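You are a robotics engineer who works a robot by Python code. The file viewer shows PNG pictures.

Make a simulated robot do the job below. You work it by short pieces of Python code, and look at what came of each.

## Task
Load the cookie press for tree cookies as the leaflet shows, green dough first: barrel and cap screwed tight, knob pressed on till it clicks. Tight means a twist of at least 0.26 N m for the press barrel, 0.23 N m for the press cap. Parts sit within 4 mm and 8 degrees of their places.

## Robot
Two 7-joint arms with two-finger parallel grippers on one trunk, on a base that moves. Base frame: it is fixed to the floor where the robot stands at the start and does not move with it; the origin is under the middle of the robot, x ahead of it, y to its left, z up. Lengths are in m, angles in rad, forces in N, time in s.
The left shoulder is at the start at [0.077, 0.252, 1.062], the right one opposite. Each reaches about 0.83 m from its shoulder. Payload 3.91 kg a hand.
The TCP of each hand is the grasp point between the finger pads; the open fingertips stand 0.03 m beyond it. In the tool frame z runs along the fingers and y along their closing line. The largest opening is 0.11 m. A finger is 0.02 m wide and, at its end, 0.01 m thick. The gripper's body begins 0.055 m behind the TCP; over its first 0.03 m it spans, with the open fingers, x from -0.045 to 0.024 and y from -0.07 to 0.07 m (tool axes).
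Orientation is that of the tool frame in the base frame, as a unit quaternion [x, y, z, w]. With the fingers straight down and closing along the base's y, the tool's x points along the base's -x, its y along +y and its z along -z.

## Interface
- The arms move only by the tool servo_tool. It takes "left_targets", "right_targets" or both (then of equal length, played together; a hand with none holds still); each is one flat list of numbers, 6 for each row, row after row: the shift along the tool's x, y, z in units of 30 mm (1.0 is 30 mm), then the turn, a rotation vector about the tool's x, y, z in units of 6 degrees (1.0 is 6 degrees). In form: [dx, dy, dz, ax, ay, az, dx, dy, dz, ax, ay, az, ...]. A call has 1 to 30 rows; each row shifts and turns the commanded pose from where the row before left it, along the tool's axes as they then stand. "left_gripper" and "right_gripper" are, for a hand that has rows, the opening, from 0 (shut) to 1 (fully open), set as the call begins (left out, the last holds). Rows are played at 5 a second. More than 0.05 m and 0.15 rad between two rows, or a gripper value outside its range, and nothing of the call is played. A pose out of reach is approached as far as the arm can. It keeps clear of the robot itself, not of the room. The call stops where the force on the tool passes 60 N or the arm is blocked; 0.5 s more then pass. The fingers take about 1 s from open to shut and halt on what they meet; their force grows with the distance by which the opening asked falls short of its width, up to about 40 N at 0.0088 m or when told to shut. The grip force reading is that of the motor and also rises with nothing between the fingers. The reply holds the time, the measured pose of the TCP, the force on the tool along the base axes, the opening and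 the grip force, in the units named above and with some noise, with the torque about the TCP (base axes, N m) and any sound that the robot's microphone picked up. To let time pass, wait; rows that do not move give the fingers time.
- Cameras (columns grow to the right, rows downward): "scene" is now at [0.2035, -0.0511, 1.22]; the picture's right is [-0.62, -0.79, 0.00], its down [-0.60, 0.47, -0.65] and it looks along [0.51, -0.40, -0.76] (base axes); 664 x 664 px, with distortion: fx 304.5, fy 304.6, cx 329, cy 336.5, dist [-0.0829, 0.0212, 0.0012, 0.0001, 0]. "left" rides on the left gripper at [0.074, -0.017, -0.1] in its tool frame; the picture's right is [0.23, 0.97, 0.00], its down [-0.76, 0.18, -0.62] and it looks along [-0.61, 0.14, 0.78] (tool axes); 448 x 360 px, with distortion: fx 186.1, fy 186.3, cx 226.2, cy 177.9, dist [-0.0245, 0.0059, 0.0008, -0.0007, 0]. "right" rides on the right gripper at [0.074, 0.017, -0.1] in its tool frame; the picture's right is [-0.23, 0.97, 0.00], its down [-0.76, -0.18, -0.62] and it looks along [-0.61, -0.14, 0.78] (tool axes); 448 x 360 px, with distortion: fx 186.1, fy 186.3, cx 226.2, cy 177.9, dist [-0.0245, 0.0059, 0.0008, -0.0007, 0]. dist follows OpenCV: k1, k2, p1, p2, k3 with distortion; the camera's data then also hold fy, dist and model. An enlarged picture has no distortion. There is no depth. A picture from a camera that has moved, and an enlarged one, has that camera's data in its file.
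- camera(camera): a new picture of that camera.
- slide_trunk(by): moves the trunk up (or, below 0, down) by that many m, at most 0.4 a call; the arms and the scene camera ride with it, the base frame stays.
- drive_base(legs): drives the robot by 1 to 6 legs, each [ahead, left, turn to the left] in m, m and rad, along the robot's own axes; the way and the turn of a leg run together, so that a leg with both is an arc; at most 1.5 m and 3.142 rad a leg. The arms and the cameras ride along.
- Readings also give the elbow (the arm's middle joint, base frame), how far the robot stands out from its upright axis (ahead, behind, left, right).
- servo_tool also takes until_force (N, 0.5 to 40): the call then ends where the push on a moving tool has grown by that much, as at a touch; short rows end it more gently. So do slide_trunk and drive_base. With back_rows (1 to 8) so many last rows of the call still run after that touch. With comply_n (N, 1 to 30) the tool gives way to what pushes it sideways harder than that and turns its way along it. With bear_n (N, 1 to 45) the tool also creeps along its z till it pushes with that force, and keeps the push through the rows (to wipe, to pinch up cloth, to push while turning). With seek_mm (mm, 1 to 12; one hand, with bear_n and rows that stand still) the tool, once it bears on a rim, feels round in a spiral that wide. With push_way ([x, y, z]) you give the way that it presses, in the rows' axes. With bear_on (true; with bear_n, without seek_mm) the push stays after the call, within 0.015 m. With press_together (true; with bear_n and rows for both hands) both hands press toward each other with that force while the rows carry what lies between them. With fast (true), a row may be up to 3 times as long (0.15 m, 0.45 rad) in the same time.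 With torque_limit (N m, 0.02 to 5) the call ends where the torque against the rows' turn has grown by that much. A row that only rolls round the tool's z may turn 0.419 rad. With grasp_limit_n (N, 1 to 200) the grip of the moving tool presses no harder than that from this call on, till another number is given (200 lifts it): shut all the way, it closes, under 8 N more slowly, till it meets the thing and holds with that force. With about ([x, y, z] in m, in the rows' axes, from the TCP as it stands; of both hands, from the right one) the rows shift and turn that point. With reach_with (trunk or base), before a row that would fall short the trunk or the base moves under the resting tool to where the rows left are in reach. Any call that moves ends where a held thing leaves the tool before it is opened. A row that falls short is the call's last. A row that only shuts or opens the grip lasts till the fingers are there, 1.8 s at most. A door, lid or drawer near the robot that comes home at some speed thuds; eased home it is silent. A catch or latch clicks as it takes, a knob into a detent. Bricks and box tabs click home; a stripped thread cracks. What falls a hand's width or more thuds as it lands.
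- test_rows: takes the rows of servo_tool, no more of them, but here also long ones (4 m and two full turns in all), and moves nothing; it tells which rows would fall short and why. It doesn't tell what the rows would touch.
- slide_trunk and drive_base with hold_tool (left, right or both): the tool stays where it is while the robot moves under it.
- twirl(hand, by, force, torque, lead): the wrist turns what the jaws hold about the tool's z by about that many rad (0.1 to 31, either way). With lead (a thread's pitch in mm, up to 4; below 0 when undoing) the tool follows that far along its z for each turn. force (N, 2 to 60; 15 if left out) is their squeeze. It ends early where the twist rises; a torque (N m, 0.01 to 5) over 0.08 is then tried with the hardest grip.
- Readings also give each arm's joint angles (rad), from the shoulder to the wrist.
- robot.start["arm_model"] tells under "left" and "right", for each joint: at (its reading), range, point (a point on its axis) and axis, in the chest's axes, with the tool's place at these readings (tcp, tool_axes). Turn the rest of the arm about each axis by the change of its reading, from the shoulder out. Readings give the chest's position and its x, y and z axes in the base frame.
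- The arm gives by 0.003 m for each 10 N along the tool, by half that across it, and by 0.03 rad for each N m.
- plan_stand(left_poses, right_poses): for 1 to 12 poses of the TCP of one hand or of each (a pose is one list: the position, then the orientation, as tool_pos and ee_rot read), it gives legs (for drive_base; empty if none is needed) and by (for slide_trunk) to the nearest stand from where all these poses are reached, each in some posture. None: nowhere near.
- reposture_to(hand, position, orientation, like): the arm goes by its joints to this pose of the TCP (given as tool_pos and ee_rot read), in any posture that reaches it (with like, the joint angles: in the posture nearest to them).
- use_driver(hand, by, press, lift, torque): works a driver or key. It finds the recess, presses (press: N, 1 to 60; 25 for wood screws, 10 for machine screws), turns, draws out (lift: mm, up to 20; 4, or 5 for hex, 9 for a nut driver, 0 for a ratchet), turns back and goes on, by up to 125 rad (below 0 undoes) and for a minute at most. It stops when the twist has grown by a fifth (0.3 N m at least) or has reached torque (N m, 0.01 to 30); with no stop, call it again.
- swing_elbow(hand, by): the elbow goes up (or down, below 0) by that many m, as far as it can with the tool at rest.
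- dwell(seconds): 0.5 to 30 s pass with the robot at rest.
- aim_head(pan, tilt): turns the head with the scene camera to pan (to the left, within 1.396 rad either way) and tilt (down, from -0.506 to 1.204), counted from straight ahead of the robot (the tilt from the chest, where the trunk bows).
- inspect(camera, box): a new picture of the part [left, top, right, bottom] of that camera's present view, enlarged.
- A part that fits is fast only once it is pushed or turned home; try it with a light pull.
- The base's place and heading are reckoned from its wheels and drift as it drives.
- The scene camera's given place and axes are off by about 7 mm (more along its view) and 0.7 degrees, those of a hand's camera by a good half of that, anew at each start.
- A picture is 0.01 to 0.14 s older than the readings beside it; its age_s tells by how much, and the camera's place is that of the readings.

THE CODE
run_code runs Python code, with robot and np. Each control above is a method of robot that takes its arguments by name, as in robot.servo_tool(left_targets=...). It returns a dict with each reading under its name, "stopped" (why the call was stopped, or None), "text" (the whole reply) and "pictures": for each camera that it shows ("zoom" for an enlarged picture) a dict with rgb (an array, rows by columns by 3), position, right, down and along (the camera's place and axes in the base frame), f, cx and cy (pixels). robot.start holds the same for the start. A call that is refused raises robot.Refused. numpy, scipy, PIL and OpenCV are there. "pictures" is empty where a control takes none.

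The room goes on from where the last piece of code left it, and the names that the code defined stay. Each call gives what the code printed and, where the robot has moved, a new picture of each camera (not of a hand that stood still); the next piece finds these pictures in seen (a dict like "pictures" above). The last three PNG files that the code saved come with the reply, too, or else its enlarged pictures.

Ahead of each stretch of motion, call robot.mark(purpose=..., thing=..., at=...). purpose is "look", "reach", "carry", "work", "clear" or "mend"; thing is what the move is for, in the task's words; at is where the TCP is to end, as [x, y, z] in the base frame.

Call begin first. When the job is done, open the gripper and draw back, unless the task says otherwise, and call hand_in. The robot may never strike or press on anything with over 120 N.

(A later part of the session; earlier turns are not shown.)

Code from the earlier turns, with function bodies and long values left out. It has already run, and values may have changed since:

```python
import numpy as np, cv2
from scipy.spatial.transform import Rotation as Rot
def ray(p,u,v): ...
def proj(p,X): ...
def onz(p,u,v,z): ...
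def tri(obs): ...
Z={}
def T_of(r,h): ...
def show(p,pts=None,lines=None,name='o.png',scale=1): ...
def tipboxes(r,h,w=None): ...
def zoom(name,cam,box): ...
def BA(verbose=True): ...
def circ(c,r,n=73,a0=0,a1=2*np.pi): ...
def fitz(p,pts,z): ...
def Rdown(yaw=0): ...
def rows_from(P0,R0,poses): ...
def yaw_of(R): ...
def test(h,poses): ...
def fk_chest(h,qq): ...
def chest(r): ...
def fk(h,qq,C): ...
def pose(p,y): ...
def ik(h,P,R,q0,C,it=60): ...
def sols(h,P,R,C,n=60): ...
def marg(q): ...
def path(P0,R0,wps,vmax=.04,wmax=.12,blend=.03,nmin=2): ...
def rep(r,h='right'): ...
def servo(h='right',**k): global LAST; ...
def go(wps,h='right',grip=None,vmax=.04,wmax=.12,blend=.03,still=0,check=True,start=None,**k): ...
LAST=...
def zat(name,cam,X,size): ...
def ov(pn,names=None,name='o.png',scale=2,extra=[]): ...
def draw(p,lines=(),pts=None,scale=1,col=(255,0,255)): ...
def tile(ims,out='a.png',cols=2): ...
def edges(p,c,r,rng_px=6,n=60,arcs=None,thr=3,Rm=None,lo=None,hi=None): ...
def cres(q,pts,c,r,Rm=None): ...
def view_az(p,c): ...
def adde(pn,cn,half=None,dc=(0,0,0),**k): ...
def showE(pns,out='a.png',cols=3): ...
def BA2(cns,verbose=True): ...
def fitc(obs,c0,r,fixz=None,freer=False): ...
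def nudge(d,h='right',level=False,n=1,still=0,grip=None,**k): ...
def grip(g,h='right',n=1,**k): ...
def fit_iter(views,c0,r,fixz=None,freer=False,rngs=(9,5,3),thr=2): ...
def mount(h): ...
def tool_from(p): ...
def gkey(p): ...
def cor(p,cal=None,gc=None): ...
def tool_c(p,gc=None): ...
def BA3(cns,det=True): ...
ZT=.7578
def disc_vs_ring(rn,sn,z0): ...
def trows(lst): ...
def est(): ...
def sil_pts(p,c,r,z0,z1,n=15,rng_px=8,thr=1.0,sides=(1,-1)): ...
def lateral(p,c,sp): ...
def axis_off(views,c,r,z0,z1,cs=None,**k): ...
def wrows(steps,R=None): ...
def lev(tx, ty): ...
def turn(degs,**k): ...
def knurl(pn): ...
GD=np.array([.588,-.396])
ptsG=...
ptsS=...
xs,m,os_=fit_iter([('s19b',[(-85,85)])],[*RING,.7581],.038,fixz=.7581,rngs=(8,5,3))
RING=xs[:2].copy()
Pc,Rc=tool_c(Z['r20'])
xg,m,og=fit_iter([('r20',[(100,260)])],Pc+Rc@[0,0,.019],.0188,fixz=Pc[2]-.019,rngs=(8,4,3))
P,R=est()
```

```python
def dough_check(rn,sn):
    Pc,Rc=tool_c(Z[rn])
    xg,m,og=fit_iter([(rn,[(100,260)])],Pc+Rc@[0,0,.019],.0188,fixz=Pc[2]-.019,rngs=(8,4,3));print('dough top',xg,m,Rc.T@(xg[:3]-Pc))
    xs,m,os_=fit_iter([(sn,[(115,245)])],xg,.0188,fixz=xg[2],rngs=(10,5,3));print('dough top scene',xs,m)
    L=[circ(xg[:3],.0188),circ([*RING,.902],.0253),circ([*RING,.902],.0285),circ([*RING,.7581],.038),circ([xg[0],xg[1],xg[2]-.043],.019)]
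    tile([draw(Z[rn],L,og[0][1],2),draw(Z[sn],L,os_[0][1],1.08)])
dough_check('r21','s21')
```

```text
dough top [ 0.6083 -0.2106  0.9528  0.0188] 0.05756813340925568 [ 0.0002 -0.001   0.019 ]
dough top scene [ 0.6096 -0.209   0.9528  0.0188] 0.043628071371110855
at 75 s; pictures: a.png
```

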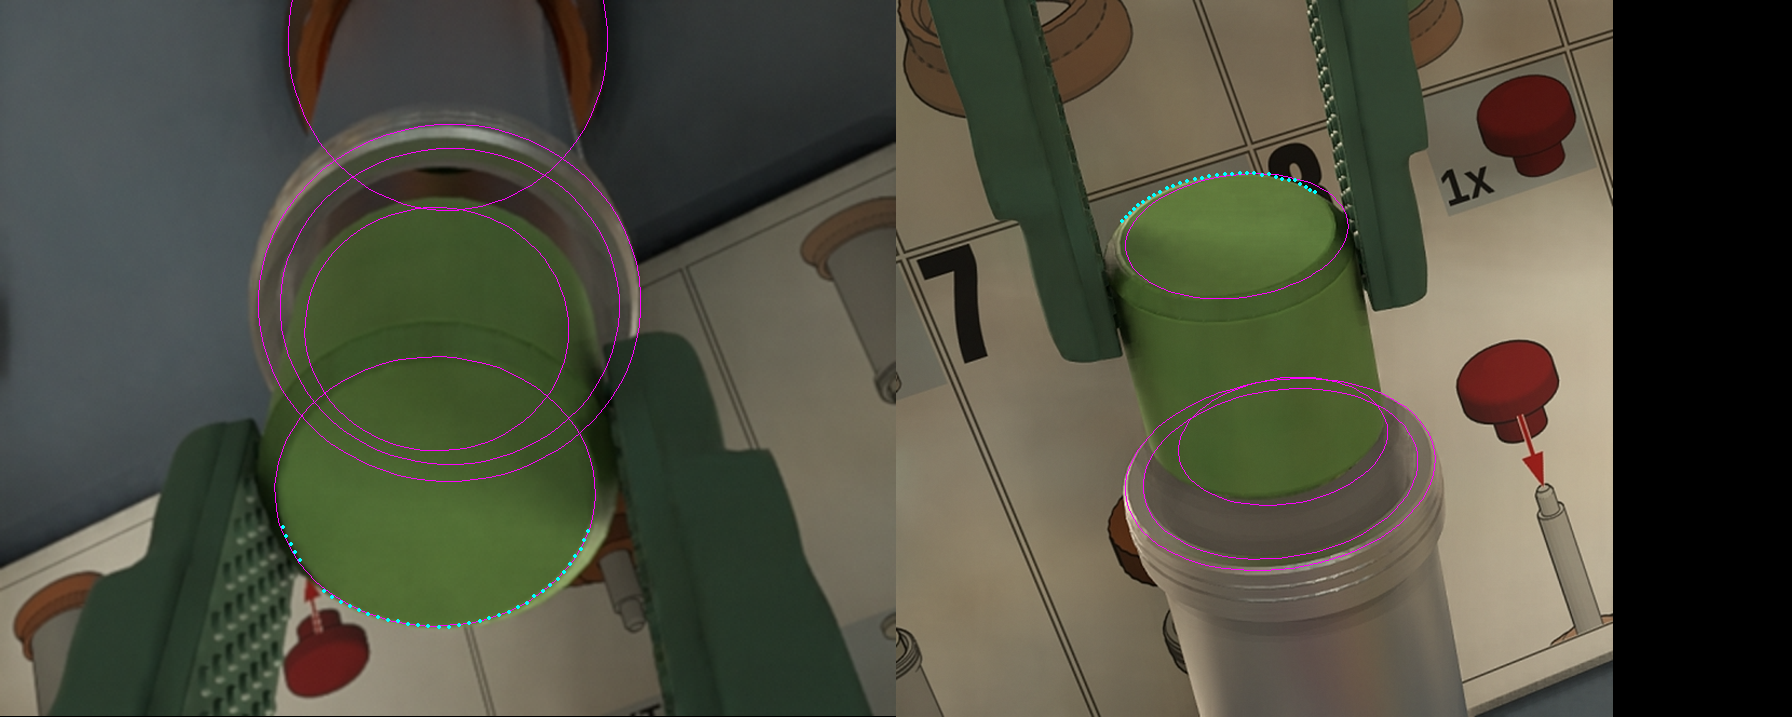

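```python
robot.mark(purpose='carry',thing='green dough',at=[*RING,.935])
r=servo(right_targets=wrows([[.0012,.0002,-.004,*lev(.004,0)]]+[[0,0,-.005]]*6+[[0,0,-.002]]),until_force=4)
P,R=est()
if r['stopped'] is None or P[2]<.939:
    robot.mark(purpose='clear',thing='green dough',at=[*RING,.935])
    grip(.52)
zat('r22','right',[*RING,.88],130);zat('s22','scene',[*RING,.9],80)
```

```text
t 76.7 stop None | P [ 0.6116 -0.2102  0.936 ] yaw -19.9 z [ 0.0009 -0.0063 -1.    ] | F [0.0, -0.6, 0.2] T [-0.02, -0.02, 0.0] | w 0.0416 8.2 q [2.147, 0.55, -1.381, 1.339, 1.531, -1.766, 1.134]
   > right joints allow a turn about the tool's z of: [1.745, -4.014]
est [ 0.6103 -0.2087  0.936 ] [ 0.6116 -0.2102  0.936 ] [ 0.6104 -0.2093  0.9359]
t 77.3 stop None | P [ 0.6116 -0.2102  0.936 ] yaw -19.9 z [ 0.0009 -0.0063 -1.    ] | F [-0.5, 0.9, 0.0] T [0.0, 0.01, 0.01] | w 0.0576 0.1 q [2.147, 0.55, -1.381, 1.339, 1.531, -1.766, 1.134]
   > right joints allow a turn about the tool's z of: [1.745, -4.014]
   > heard: thud
at 77 s; pictures: scene, right, 225_zoom.png, 227_zoom.png
```

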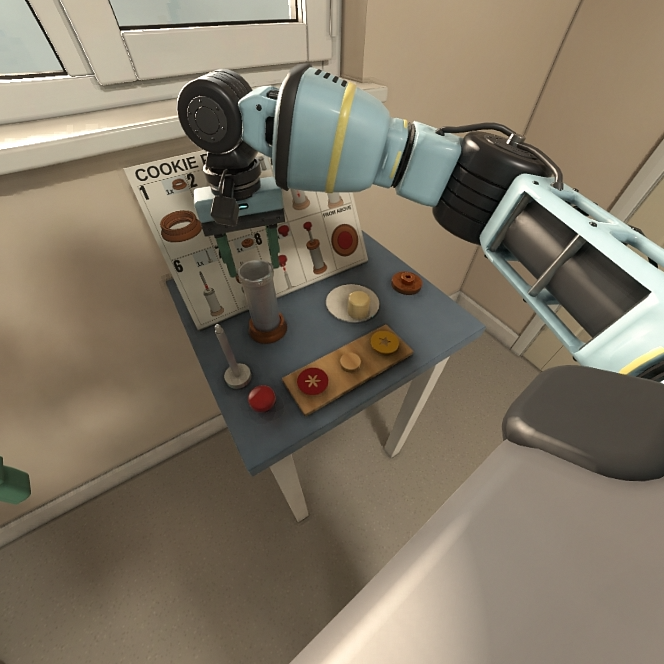

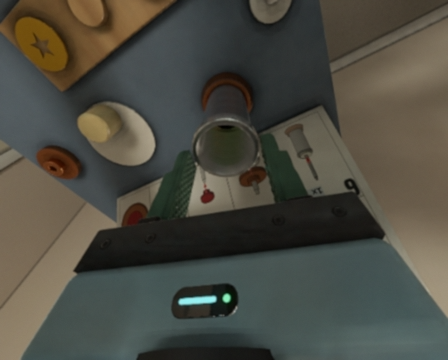

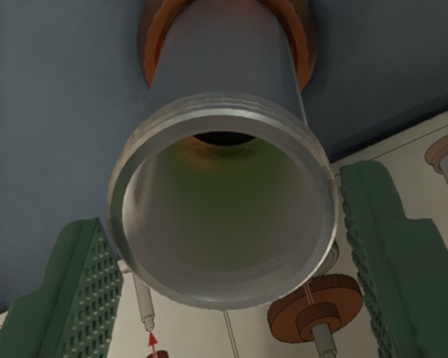

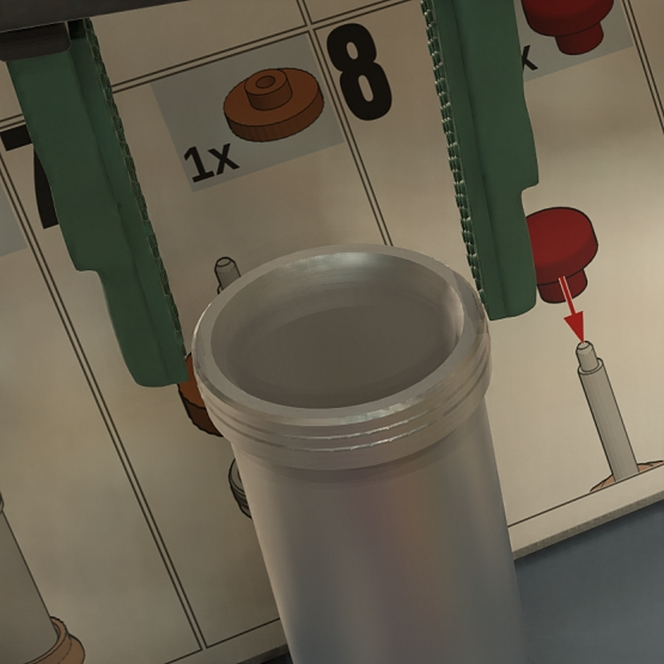

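```python
xy,m,oy=fit_iter([('s19',[(0,360)])],[.531,-.3755,.805],.0186,fixz=.805,rngs=(6,3));print('pale',xy,m)
print(fitz(Z['s19'],[(344,478),(358,445),(390,427),(420,424),(460,433),(490,456),(498,480),(480,513),(445,530),(410,531),(375,521),(352,502)],.805))
YD=np.array([.5313,-.3752])
robot.mark(purpose='reach',thing='pale dough',at=[*YD,.823])
P,R=est()
go([([P[0],P[1]-.005,.965],-20),([.545,-.345,.945],-20),([*YD,.87],-20),([*YD,.823],-20)],start=(P,R),grip=.56,blend=.025,still=1)
P,R=est()
zat('r23','right',[*YD,.80],150);zat('s23','scene',[*YD,.80],80)
Pc,Rc=tool_c(Z['r23'])
xg,m,og=fit_iter([('r23',[(100,260)])],[*YD,.805],.0188,fixz=P[2]-(P[2]-.805)+(Pc[2]-P[2]),rngs=(10,5,3));print(xg,m,Rc.T@(xg[:3]-Pc))
tile([draw(Z['r23'],[circ(xg[:3],.0188)],og[0][1],2),draw(Z['s23'],[],None,1.08)])
```

```text
pale [ 0.531  -0.3755  0.805   0.0186] 0.06644374187381545
(array([ 0.5306, -0.3751,  0.805 ]), np.float64(0.01855335534938516), np.float64(0.0005045690821014436))
est [ 0.6103 -0.2087  0.936 ] [ 0.6116 -0.2102  0.936 ] [ 0.6103 -0.2093  0.9359]
t 79.8 stop None | P [ 0.5305 -0.3738  0.8207] yaw -20.0 z [-0.0013  0.0043 -1.    ] | F [0.7, -0.7, 0.1] T [0.02, 0.01, 0.0] | w 0.0616 0.2 q [1.934, 1.061, -1.438, 1.682, 1.471, -1.534, 0.963]
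   > right joints allow a turn about the tool's z of: [1.92, -3.84]
est [ 0.5305 -0.3739  0.8202] [ 0.5305 -0.3738  0.8207] [ 0.531  -0.3721  0.8199]
[ 0.5315 -0.3745  0.8049  0.0188] 0.059551067543233985 [-0.0011 -0.0003  0.0152]
at 80 s; pictures: scene, right, a.png
```

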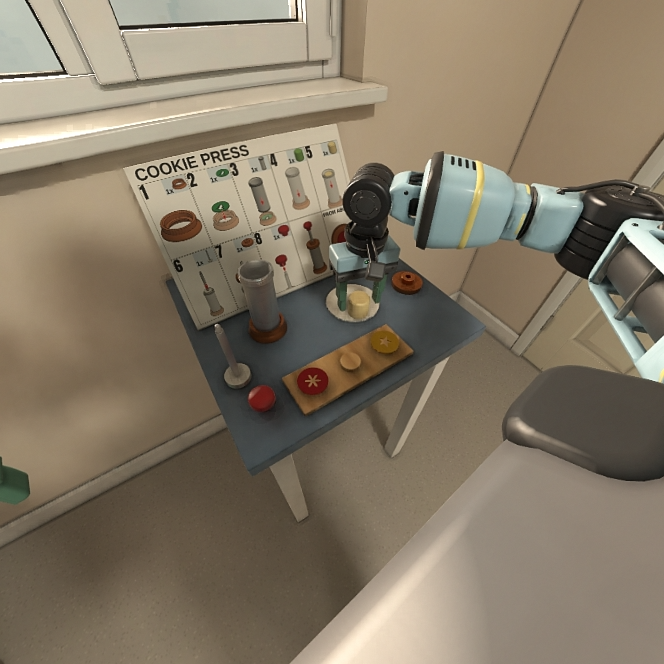

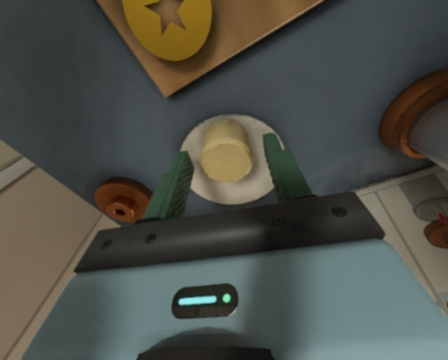

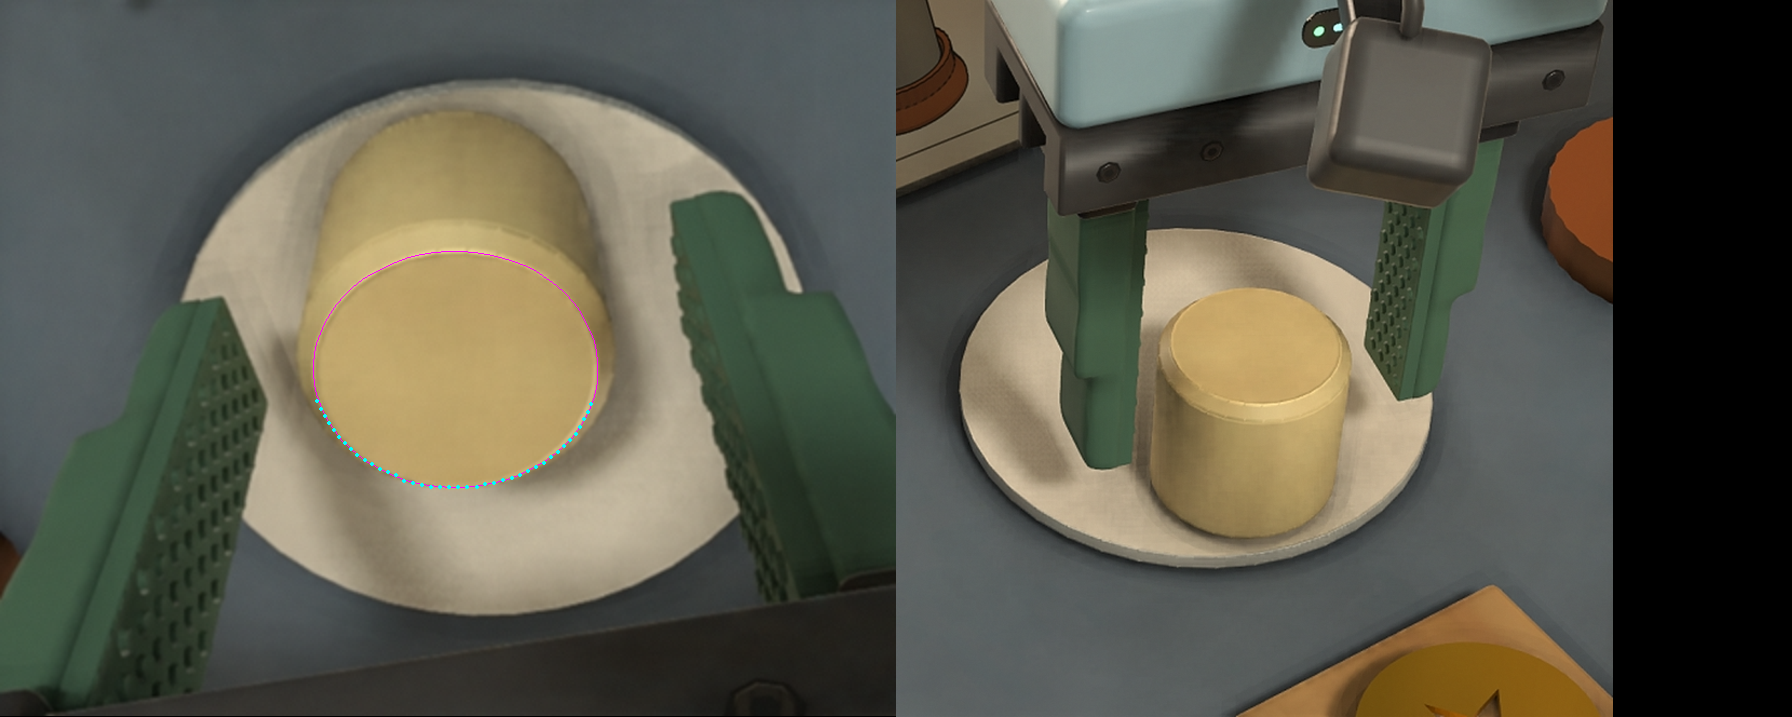

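```python
grip(0,grasp_limit_n=10)
P,R=est()
robot.mark(purpose='carry',thing='pale dough',at=[*RING,.968])
tgt=RING-np.array([.0009,-.0003])
go([([P[0],P[1],.90],-20),([P[0]+.02,P[1]+.045,.986],-20),([*tgt,.986],-20),([*tgt,.968],-20)],start=(P,R),vmax=.035,still=2)
P,R=est()
zat('r24','right',[*RING,.915],130);zat('s24','scene',[*RING,.925],80)
Pc,Rc=tool_c(Z['r24'])
xg,m,og=fit_iter([('r24',[(100,260)])],Pc+Rc@[0,0,.0152],.0188,fixz=Pc[2]-.0152,rngs=(8,4,3));print('dough top',xg,m,Rc.T@(xg[:3]-Pc))
L=[circ(xg[:3],.0188),circ([*RING,.902],.0253),circ([*RING,.902],.0285),circ([*RING,.7581],.038),circ([xg[0],xg[1],xg[2]-.041],.019)]
tile([draw(Z['r24'],L,og[0][1],2),draw(Z['s24'],L,None,1.08)])
```

```text
t 81.6 stop None | P [ 0.5307 -0.3735  0.8206] yaw -20.0 z [-0.0013  0.0043 -1.    ] | F [-0.5, 0.5, 0.4] T [0.01, -0.03, 0.02] | w 0.0416 10.7 q [1.932, 1.061, -1.438, 1.682, 1.471, -1.532, 0.963]
   > right joints allow a turn about the tool's z of: [1.92, -3.84]
est [ 0.5308 -0.3737  0.8201] [ 0.5307 -0.3735  0.8206] [ 0.5309 -0.3719  0.819 ]
t 84.3 stop None | P [ 0.6105 -0.2111  0.969 ] yaw -20.0 z [-0.0027 -0.0036 -1.    ] | F [0.5, -0.8, -0.3] T [-0.03, -0.02, 0.04] | w 0.0416 10.0 q [2.238, 0.543, -1.422, 1.309, 1.604, -1.789, 1.124]
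   > right joints allow a turn about the tool's z of: [1.92, -4.014]
est [ 0.6089 -0.2106  0.971 ] [ 0.6105 -0.2111  0.969 ] [ 0.6098 -0.2096  0.9712]
dough top [ 0.6102 -0.2115  0.9558  0.0188] 0.21217145188885367 [-0.0015 -0.0003  0.0152]
at 84 s; pictures: scene, right, a.png
```

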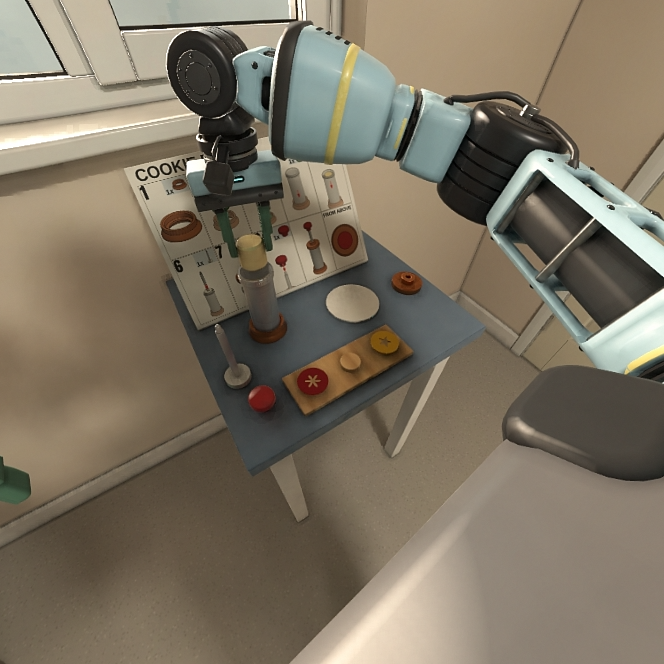

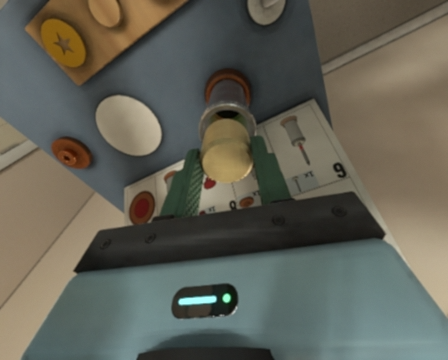

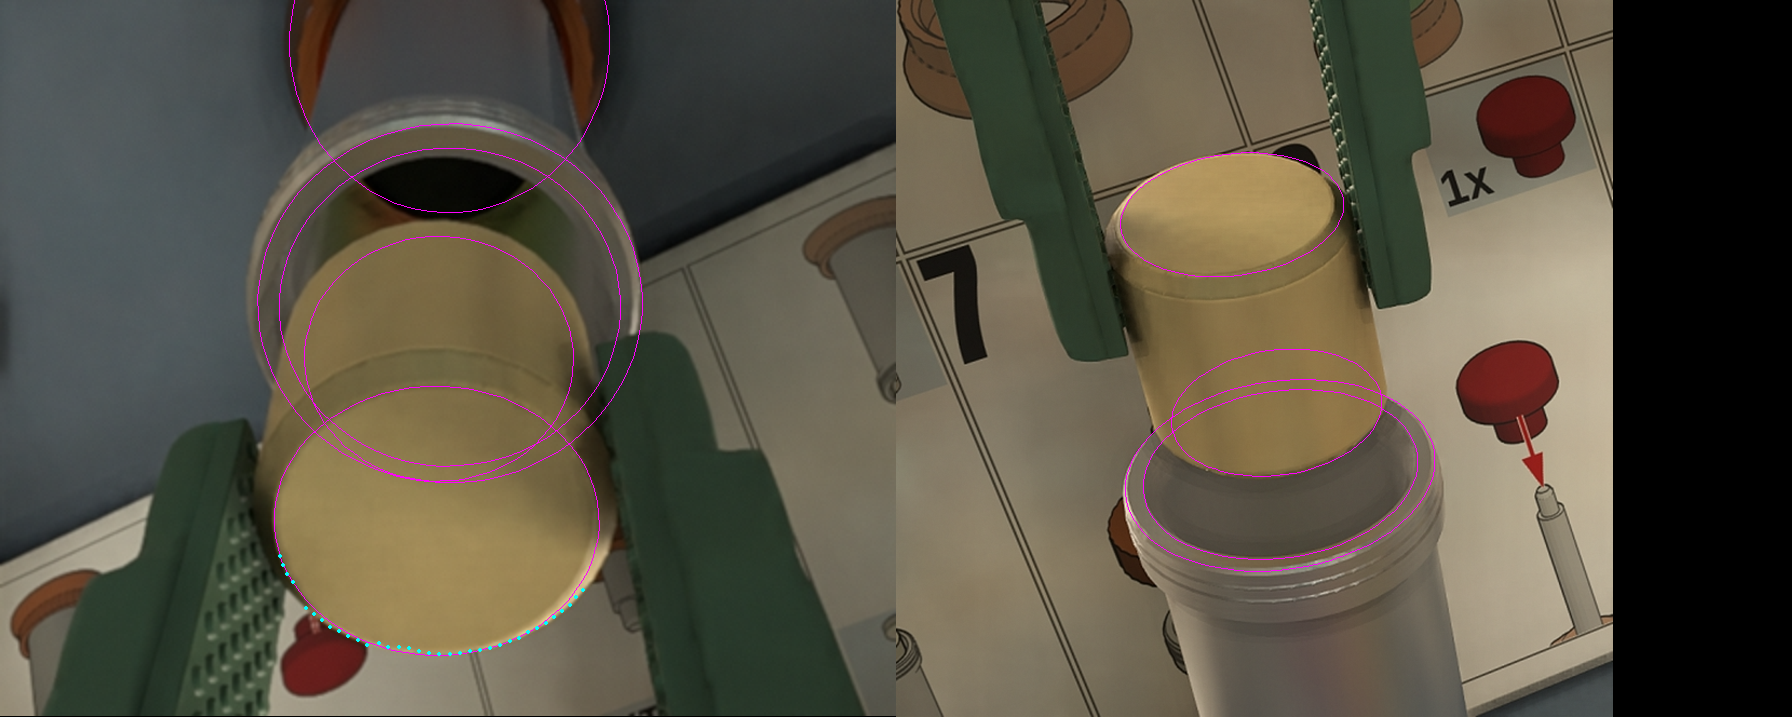

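```python
robot.mark(purpose='carry',thing='pale dough',at=[*RING,.935])
r=servo(right_targets=wrows([[0,.001,-.004,*lev(-.002,-.002)]]+[[0,0,-.005]]*6+[[0,0,-.001]]),until_force=4)
P,R=est()
if r['stopped'] is None or P[2]<.939:
    robot.mark(purpose='clear',thing='pale dough',at=[*RING,.935])
    grip(.52)
zat('r25','right',[*RING,.88],130);zat('s25','scene',[.542,-.11,.83],125)
```

```text
t 86.1 stop None | P [ 0.6104 -0.2106  0.9335] yaw -19.9 z [ 0.003   0.0056 -1.    ] | F [-0.2, -1.1, 0.7] T [-0.06, 0.03, 0.01] | w 0.0416 11.0 q [2.19, 0.564, -1.459, 1.346, 1.587, -1.714, 1.136]
   > right joints allow a turn about the tool's z of: [1.745, -4.014]
est [ 0.6089 -0.2098  0.9363] [ 0.6104 -0.2106  0.9335] [ 0.6095 -0.2098  0.9339]
t 86.7 stop None | P [ 0.6104 -0.2103  0.9334] yaw -19.9 z [ 0.0027  0.0036 -1.    ] | F [0.7, 0.5, 0.1] T [-0.05, 0.0, 0.0] | w 0.0575 0.0 q [2.19, 0.564, -1.459, 1.346, 1.585, -1.716, 1.136]
   > right joints allow a turn about the tool's z of: [1.745, -4.014]
at 87 s; pictures: scene, right, 252_zoom.png, 254_zoom.png
```

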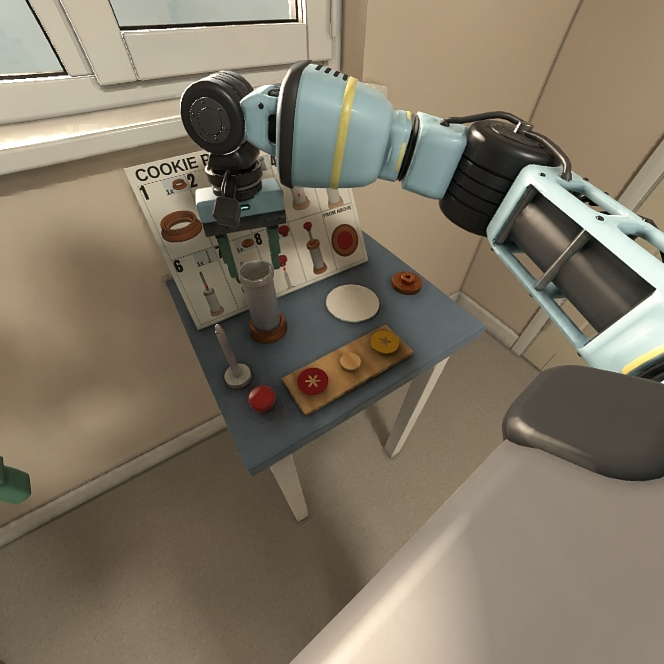

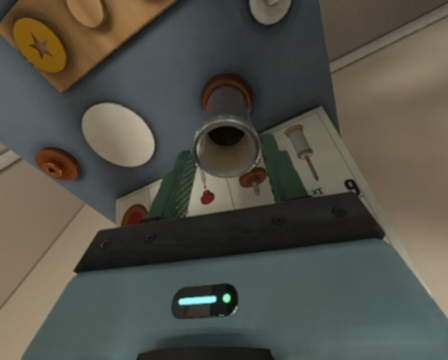

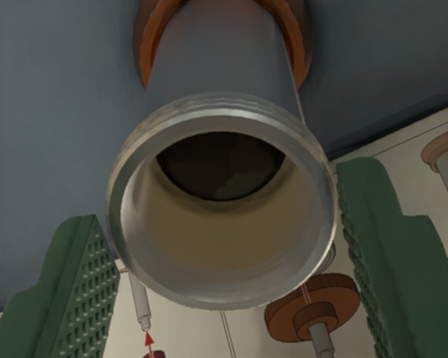

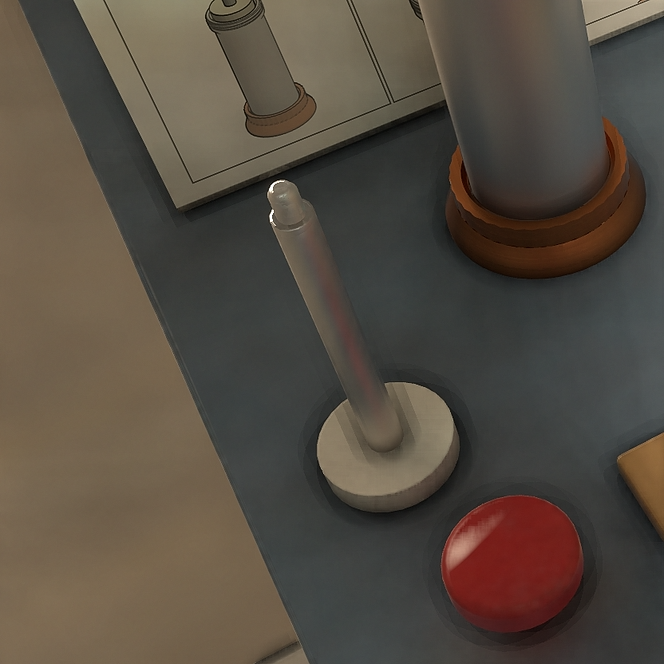

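```python
for z in(.852,.856,.86): print(fitz(Z['r25'],[(158,158),(170,180),(190,194),(218,200),(245,195),(270,179),(285,157)],z))
xp,m,op=fit_iter([('s25',[(-85,85)])],[.5415,-.110,.7583],.0229,fixz=.7583,rngs=(6,3));print('piston bottom',xp,m)
xp2,m,op=fit_iter([('s25',[(0,150),(200,360)])],[.5415,-.110,.7686],.0229,fixz=.7686,rngs=(5,3));print('piston top',xp2,m)
PLG=np.array([.5415,-.110])
robot.mark(purpose='reach',thing='plunger',at=[*PLG,.883])
P,R=est()
go([([P[0]-.002,P[1]+.003,.96],-12),([*PLG,.96],50),([*PLG,.92],60),([*PLG,.883],60)],start=(P,R),grip=.35,blend=.025,still=1)
P,R=est()
zat('r26','right',[*PLG,.86],150);zat('s26','scene',[*PLG,.84],130)
```

```text
(array([ 0.6101, -0.2108,  0.852 ]), np.float64(0.021249475113055256), np.float64(0.0003408047199930965))
(array([ 0.6086, -0.2098,  0.856 ]), np.float64(0.020801974520824815), np.float64(0.00033362758674389953))
(array([ 0.6071, -0.2088,  0.86  ]), np.float64(0.020354473928614863), np.float64(0.0003264504535142043))
piston bottom [ 0.5442 -0.1101  0.7583  0.0229] 0.11358098955452736
piston top [ 0.5436 -0.1106  0.7686  0.0229] 0.23734779594326066
est [ 0.6089 -0.2095  0.9363] [ 0.6104 -0.2103  0.9334] [ 0.6095 -0.2102  0.9338]
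t 90.1 stop None | P [ 0.5444 -0.1093  0.8818] yaw 59.7 z [-0.0035 -0.002  -1.    ] | F [-0.8, 0.8, 0.1] T [0.0, 0.02, -0.01] | w 0.0398 0.0 q [2.098, 0.466, -1.471, 1.607, 1.536, -1.658, 0.096]
   > right joints allow a turn about the tool's z of: [2.967, -2.967]
est [ 0.5426 -0.1101  0.8821] [ 0.5444 -0.1093  0.8818] [ 0.544  -0.1116  0.8805]
at 90 s; pictures: scene, right, 261_zoom.png, 263_zoom.png
```

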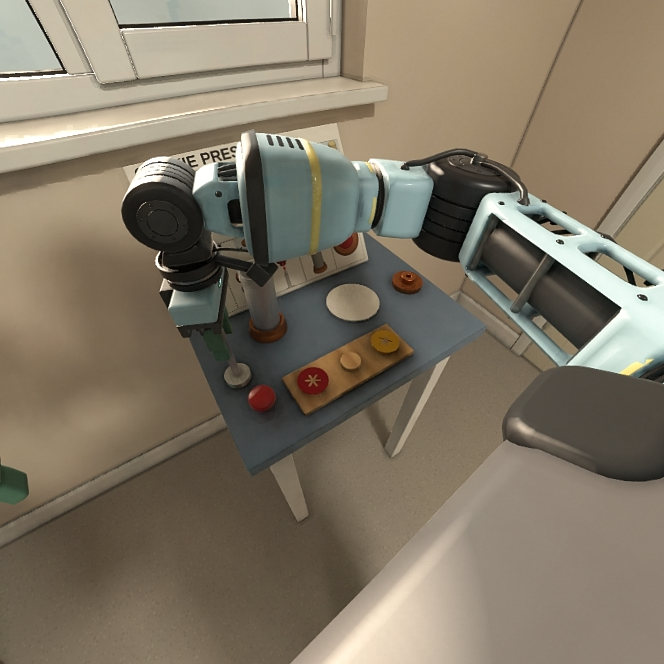

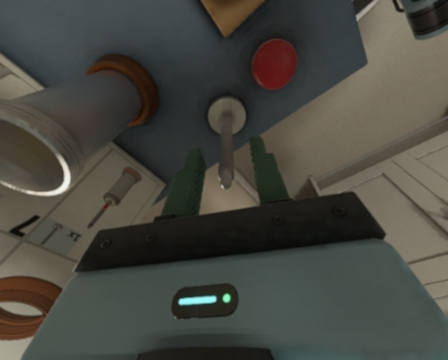

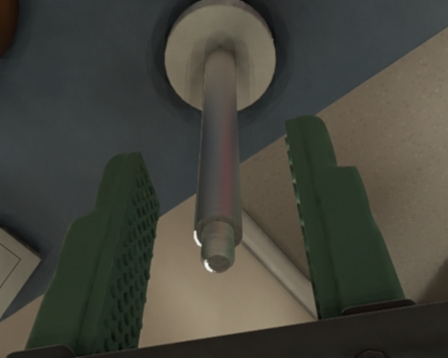

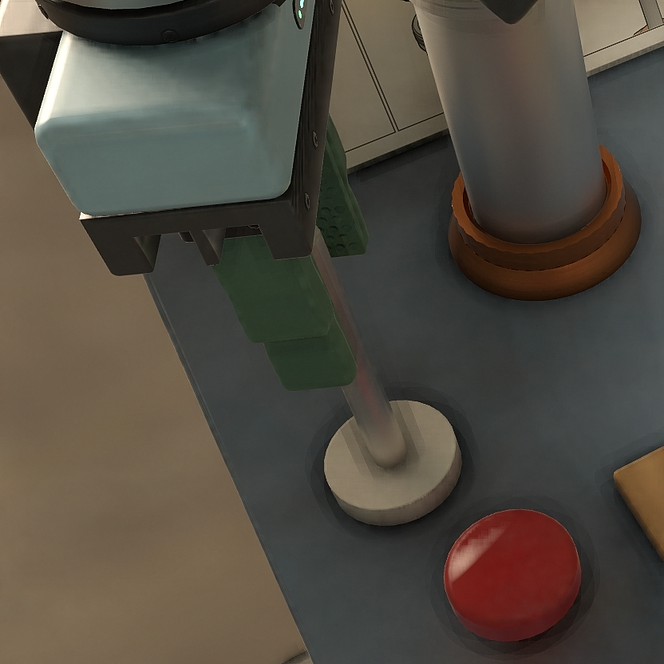

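```python
Pc,Rc=tool_c(Z['r26'])
for z in(.893,.895,.897): print(z,Rc.T@(onz(cor(Z['r26']),218,263,z+Pc[2]-P[2])-Pc))
xp,m,op=fit_iter([('r26',[(60,160),(200,300)])],[*PLG,.7686],.0229,fixz=.7686+Pc[2]-P[2],rngs=(10,5,3));print('piston top',xp,m,Rc.T@(xp[:3]-Pc))
print(tri([(cor(Z['r26']),218,263),(cor(Z['s25']),281,186)]))
xk,m,ok=fit_iter([('s26',[(80,280)]),('s25',[(80,280)])],[.472,-.119,.781],.0215,freer=True,rngs=(8,5,3));print('knob',xk,m)
zat('r26k','right',[.472,-.119,.78],80)
```

```text
0.893 [-0.0002 -0.0001 -0.0115]
0.895 [ 0.0015  0.0003 -0.0135]
0.897 [ 0.0032  0.0007 -0.0155]
piston top [ 0.5424 -0.1106  0.7692  0.0229] 0.21967463394039105 [-0.0001 -0.0001  0.1129]
(array([ 0.5426, -0.1103,  0.8945]), [0.00019337311641542195, 0.00019337311641547523])
knob [ 0.4413 -0.1113  0.8351  0.0184] 0.06432358981466156
at 90 s; pictures: 266_zoom.png
```

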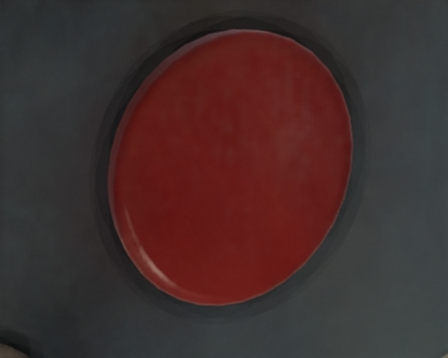

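```python
grip(0,grasp_limit_n=28)
P,R=est();ZP0=P[2]
robot.mark(purpose='carry',thing='plunger',at=[*RING,1.034])
go([([P[0],P[1],1.048],60),([*RING,1.048],60),([*RING,1.034],60)],start=(P,R),vmax=.035,blend=.02,still=2)
P,R=est()
zat('r27','right',[*RING,.91],85);zat('s27','scene',[*RING,.915],70);zat('s27b','scene',[*RING,.90],200)
```

```text
t 91.8 stop None | P [ 0.5445 -0.1092  0.8817] yaw 59.7 z [-0.0025 -0.0037 -1.    ] | F [-0.2, 0.5, -0.3] T [0.06, -0.01, 0.01] | w 0.0111 22.9 q [2.098, 0.466, -1.471, 1.607, 1.536, -1.656, 0.098]
   > right joints allow a turn about the tool's z of: [2.967, -2.967]
est [ 0.5427 -0.11    0.882 ] [ 0.5445 -0.1092  0.8817] [ 0.5442 -0.1112  0.8805]
t 94.6 stop None | P [ 0.609  -0.2093  1.0336] yaw 60.0 z [ 0.0069  0.004  -1.    ] | F [0.4, -0.2, -0.6] T [-0.01, -0.01, -0.02] | w 0.0111 23.1 q [2.393, 0.513, -1.496, 1.232, 1.717, -1.827, -0.304]
   > right joints allow a turn about the tool's z of: [3.316, -2.618]
est [ 0.6089 -0.2092  1.0346] [ 0.609  -0.2093  1.0336] [ 0.6092 -0.2095  1.0346]
at 95 s; pictures: scene, right, 273_zoom.png, 275_zoom.png, 277_zoom.png
```

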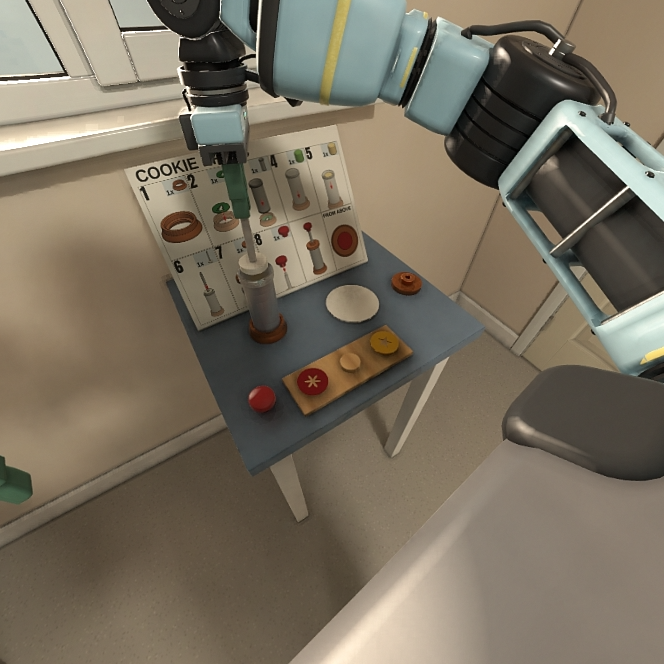

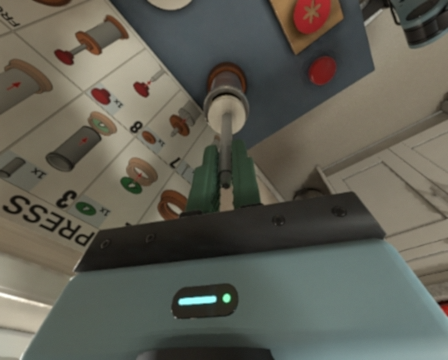

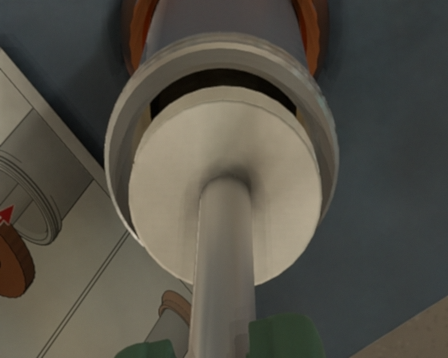

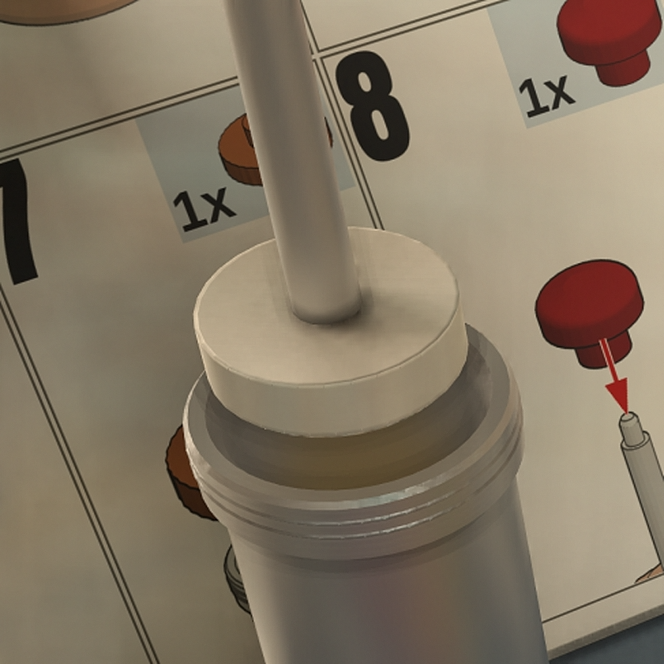

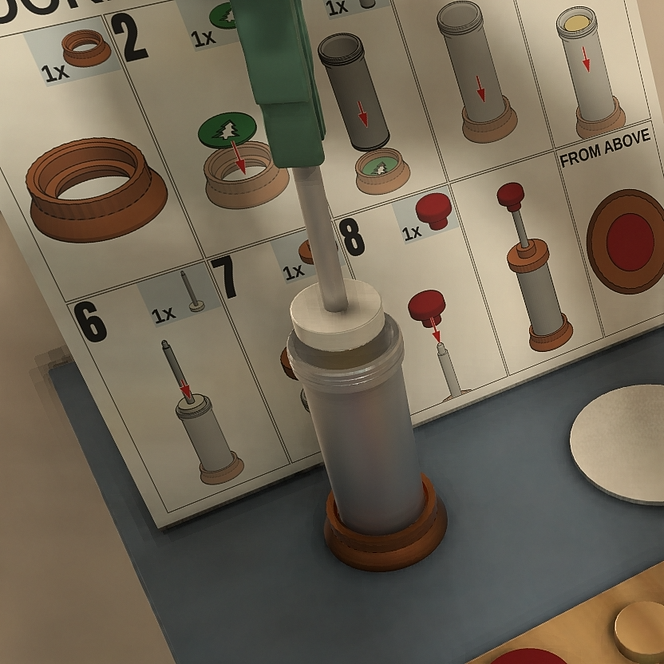

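```python
zpt=.7686+P[2]-ZP0;print(zpt)
ps=[(194,320),(210,278),(250,246),(365,228),(410,234),(445,256),(460,290),(445,335),(400,368),(330,385),(260,381),(215,358)]
bs=[(204,415),(215,450),(255,478),(320,490),(390,480),(450,450),(485,410),(491,385),(480,355)]
ph=[(129,195),(140,152),(175,114),(225,102),(275,115),(308,150),(322,200),(310,240),(275,277),(175,276),(143,245)]
bh=[(118,170),(128,122),(160,80),(222,61),(275,73),(312,110),(328,165)]
c1,r1,e1=fitz(Z['s27'],ps,zpt);c2,r2,e2=fitz(Z['s27'],bs,.902);print('scene piston',c1,r1,e1,'bore',c2,r2,e2,'off',(c1-c2)[:2])
c3,r3,e3=fitz(Z['r27'],ph,zpt);c4,r4,e4=fitz(Z['r27'],bh,.902);print('hand piston',c3,r3,e3,'bore',c4,r4,e4,'off',(c3-c4)[:2])
def latfuse(pairs):
    A=[];b=[]
    for pn,c,off in pairs:
        h=np.array(c[:2])-cor(Z[pn])['position'][:2];h/=np.linalg.norm(h);n=np.array([-h[1],h[0]]);A.append(n);b.append(n@off[:2])
    return np.linalg.solve(A,b)
print('fused',latfuse([('s27',c2,c1-c2),('r27',c4,c3-c4)]))
tile([draw(Z['r27'],[circ(c3,r3),circ(c4,r4),circ([*c4[:2],.8985],.0295)],ph+bh,2),draw(Z['s27'],[circ(c1,r1),circ(c2,r2)],ps+bs,1.08)])
```

```text
0.921462845914392
scene piston [ 0.6112 -0.2103  0.9215] 0.022673683013152198 0.0005825649866774175 bore [ 0.611  -0.2097  0.902 ] 0.024996990421571833 0.0003189284424244161 off [ 0.0002 -0.0006]
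hand piston [ 0.6103 -0.2083  0.9215] 0.02233016370009448 0.00020914510558564872 bore [ 0.6108 -0.2087  0.902 ] 0.02602930228505434 0.0002105093017163752 off [-0.0005  0.0004]
fused [-0.001  -0.0001]
at 95 s; pictures: a.png
```

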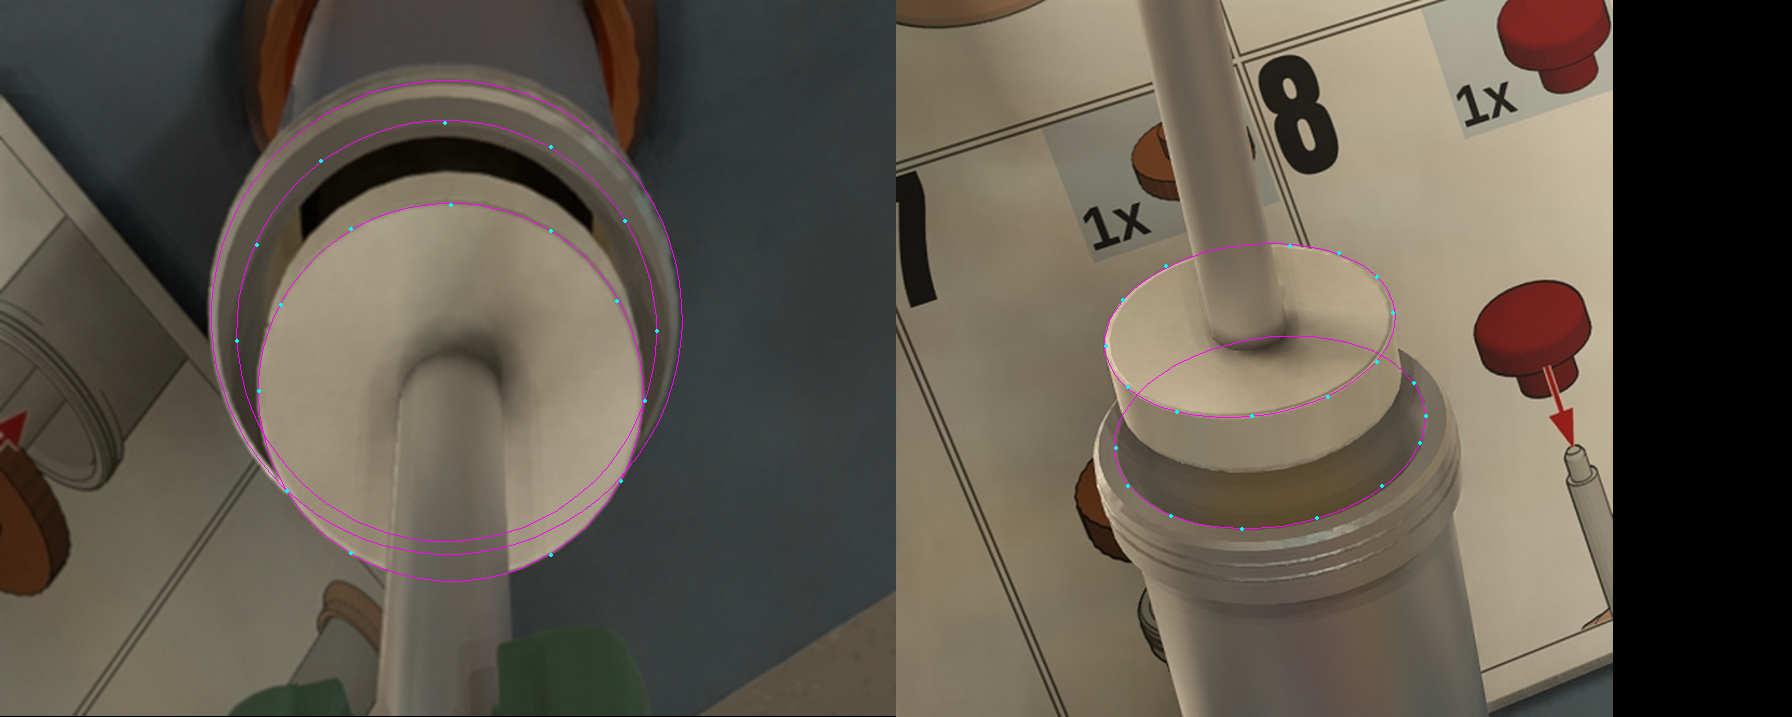

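```python
robot.mark(purpose='carry',thing='plunger',at=[*RING,.976])
r=servo(right_targets=wrows([[.0015,.0005,-.002,*lev(.006,.004)],[0,0,-.003]]+[[0,0,-.005]]*10+[[0,0,-.003]]*4),until_force=4)
P,R=est();print('piston bottom',ZT+P[2]-ZP0)
zat('r28','right',[*RING,.91],120);zat('s28','scene',[*RING,.93],110)
```

```text
t 97.9 stop stopped in row 14 (right hand): the force on the tool changed by as much as was asked; the commanded pose now lies on the row's line, as far along as the tool got | P [ 0.6099 -0.2089  0.9811] yaw 60.3 z [ 0.0003 -0.0045 -1.    ] | F [0.0, -0.7, 0.8] T [-0.05, -0.06, -0.01] | w 0.0111 23.2 q [2.339, 0.543, -1.55, 1.304, 1.698, -1.735, -0.278]
   > right joints allow a turn about the tool's z of: [3.316, -2.618]
   > stopped in row 14 (right hand): the force on the tool changed by as much as was asked; the commanded pose now lies on the row's line, as far along as the tool got
est [ 0.6092 -0.2084  0.9797] [ 0.6099 -0.2089  0.9811] [ 0.6105 -0.2094  0.9796]
piston bottom 0.8565230250446297
at 98 s; pictures: scene, right, 282_zoom.png, 284_zoom.png
```

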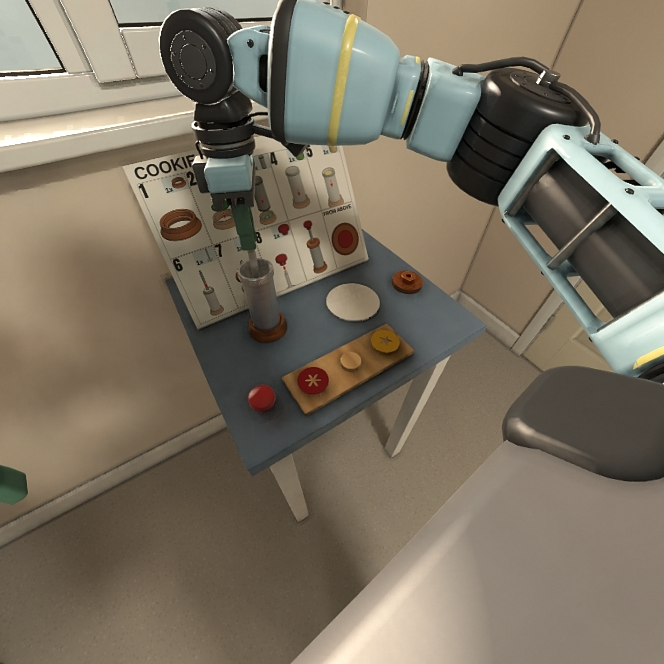

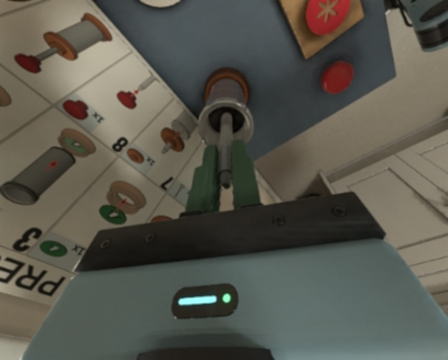

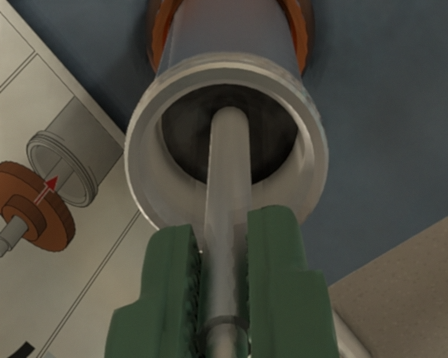

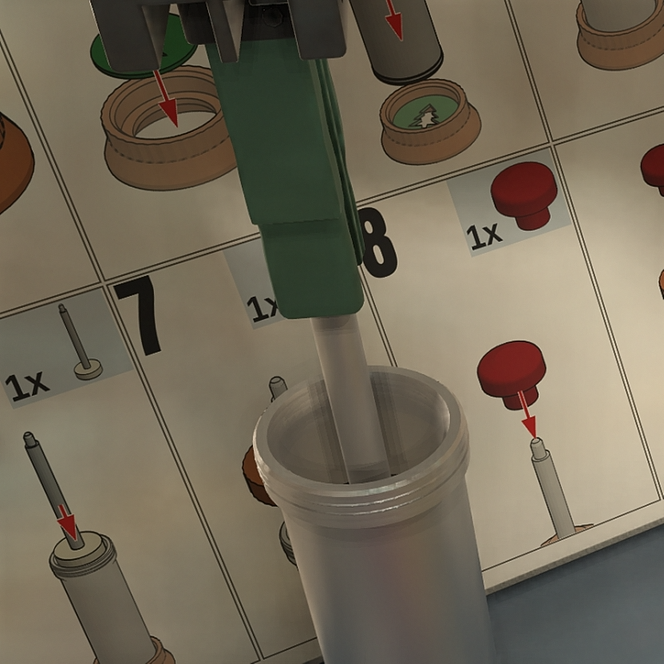

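```python
def Rside(bear,pitch):
    # hand comes from that bearing, fingers pitched down, camera on top
    b=np.radians(bear);p=np.radians(pitch)
    z=np.array([-np.cos(b)*np.cos(p),-np.sin(b)*np.cos(p),-np.sin(p)]);x=np.array([0,0,1.])-z*z[2];x/=np.linalg.norm(x)
    return np.stack([x,np.cross(z,x),z],1)
C=chest(LAST);qL=np.array(LAST['left_joint angles']);PLn,RLn=T_of(LAST,'left');print(qL,PLn)
for bear in(105,120,135):
  for pitch in(15,):
    Rs=Rside(bear,pitch);Ph=np.array([*RING,.825])-.01*Rs[:,2]
    ss=sols('left',Ph,Rs,C,60);ss.sort(key=lambda s:np.abs(s-qL).max())
    print(bear,pitch,'rot',np.degrees(np.linalg.norm(Rot.from_matrix(RLn.T@Rs).as_rotvec())))
    for s in ss[:4]: print('   ',np.round(s,2),fk('left',s,C)[2][3],round(marg(s),2))
    t=robot.test_rows(left_targets=rows_from(PLn,RLn,[(Ph-.09*Rs[:,2],Rs),(Ph,Rs)]))['text'];print(t)
```

```text
[ 2.391  0.7   -1.379  2.114  1.925 -1.768  1.47 ] [0.3995 0.1496 1.0105]
105 15 rot 122.17863059182724
    [ 1.29 -0.28 -0.52  1.06  1.13 -0.86  2.15] [0.3058 0.1468 0.8348] 0.13
    [ 1.26 -0.32 -0.44  1.06  1.07 -0.9   2.12] [0.2984 0.1348 0.8333] 0.08
    [ 1.23 -0.4  -0.29  1.06  0.95 -0.98  2.06] [0.2867 0.1137 0.8341] 0.0
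    [ 1.23 -0.4  -0.29  1.06  0.95 -0.98  2.06] [0.2867 0.1137 0.8341] 0.0
every row is in reach
120 15 rot 133.19303470314247
    [ 1.16 -0.29 -0.57  1.25  0.71 -0.69  2.55] [0.2739 0.14   0.809 ] 0.11
    [ 1.26 -0.17 -0.78  1.25  0.76 -0.58  2.76] [0.3018 0.1749 0.8196] 0.23
    [ 1.1  -0.4  -0.41  1.25  0.65 -0.78  2.39] [0.2541 0.1107 0.8091] 0.0
    [ 1.1  -0.4  -0.41  1.25  0.65 -0.78  2.39] [0.2541 0.1107 0.8091] 0.0
every row is in reach
135 15 rot 144.5840751957116
    [ 1.03 -0.4  -0.55  1.32  0.17 -0.63  2.91] [0.2354 0.1073 0.7987] 0.0
    [ 1.03 -0.4  -0.55  1.32  0.17 -0.63  2.91] [0.2354 0.1073 0.7987] 0.0
    [ 1.03 -0.4  -0.55  1.32  0.17 -0.63  2.91] [0.2354 0.1073 0.7987] 0.0
    [ 1.03 -0.4  -0.55  1.32  0.17 -0.63  2.91] [0.2354 0.1073 0.7987] 0.0
left hand would fall short: row 2 (row 2: the arm would meet the robot's body; short by 0.071 m and 0.0 rad; another posture of the arm reaches the last pose; with reach_with the robot looks for a place from which the rows are in reach)
at 98 s; pictures: scene
```

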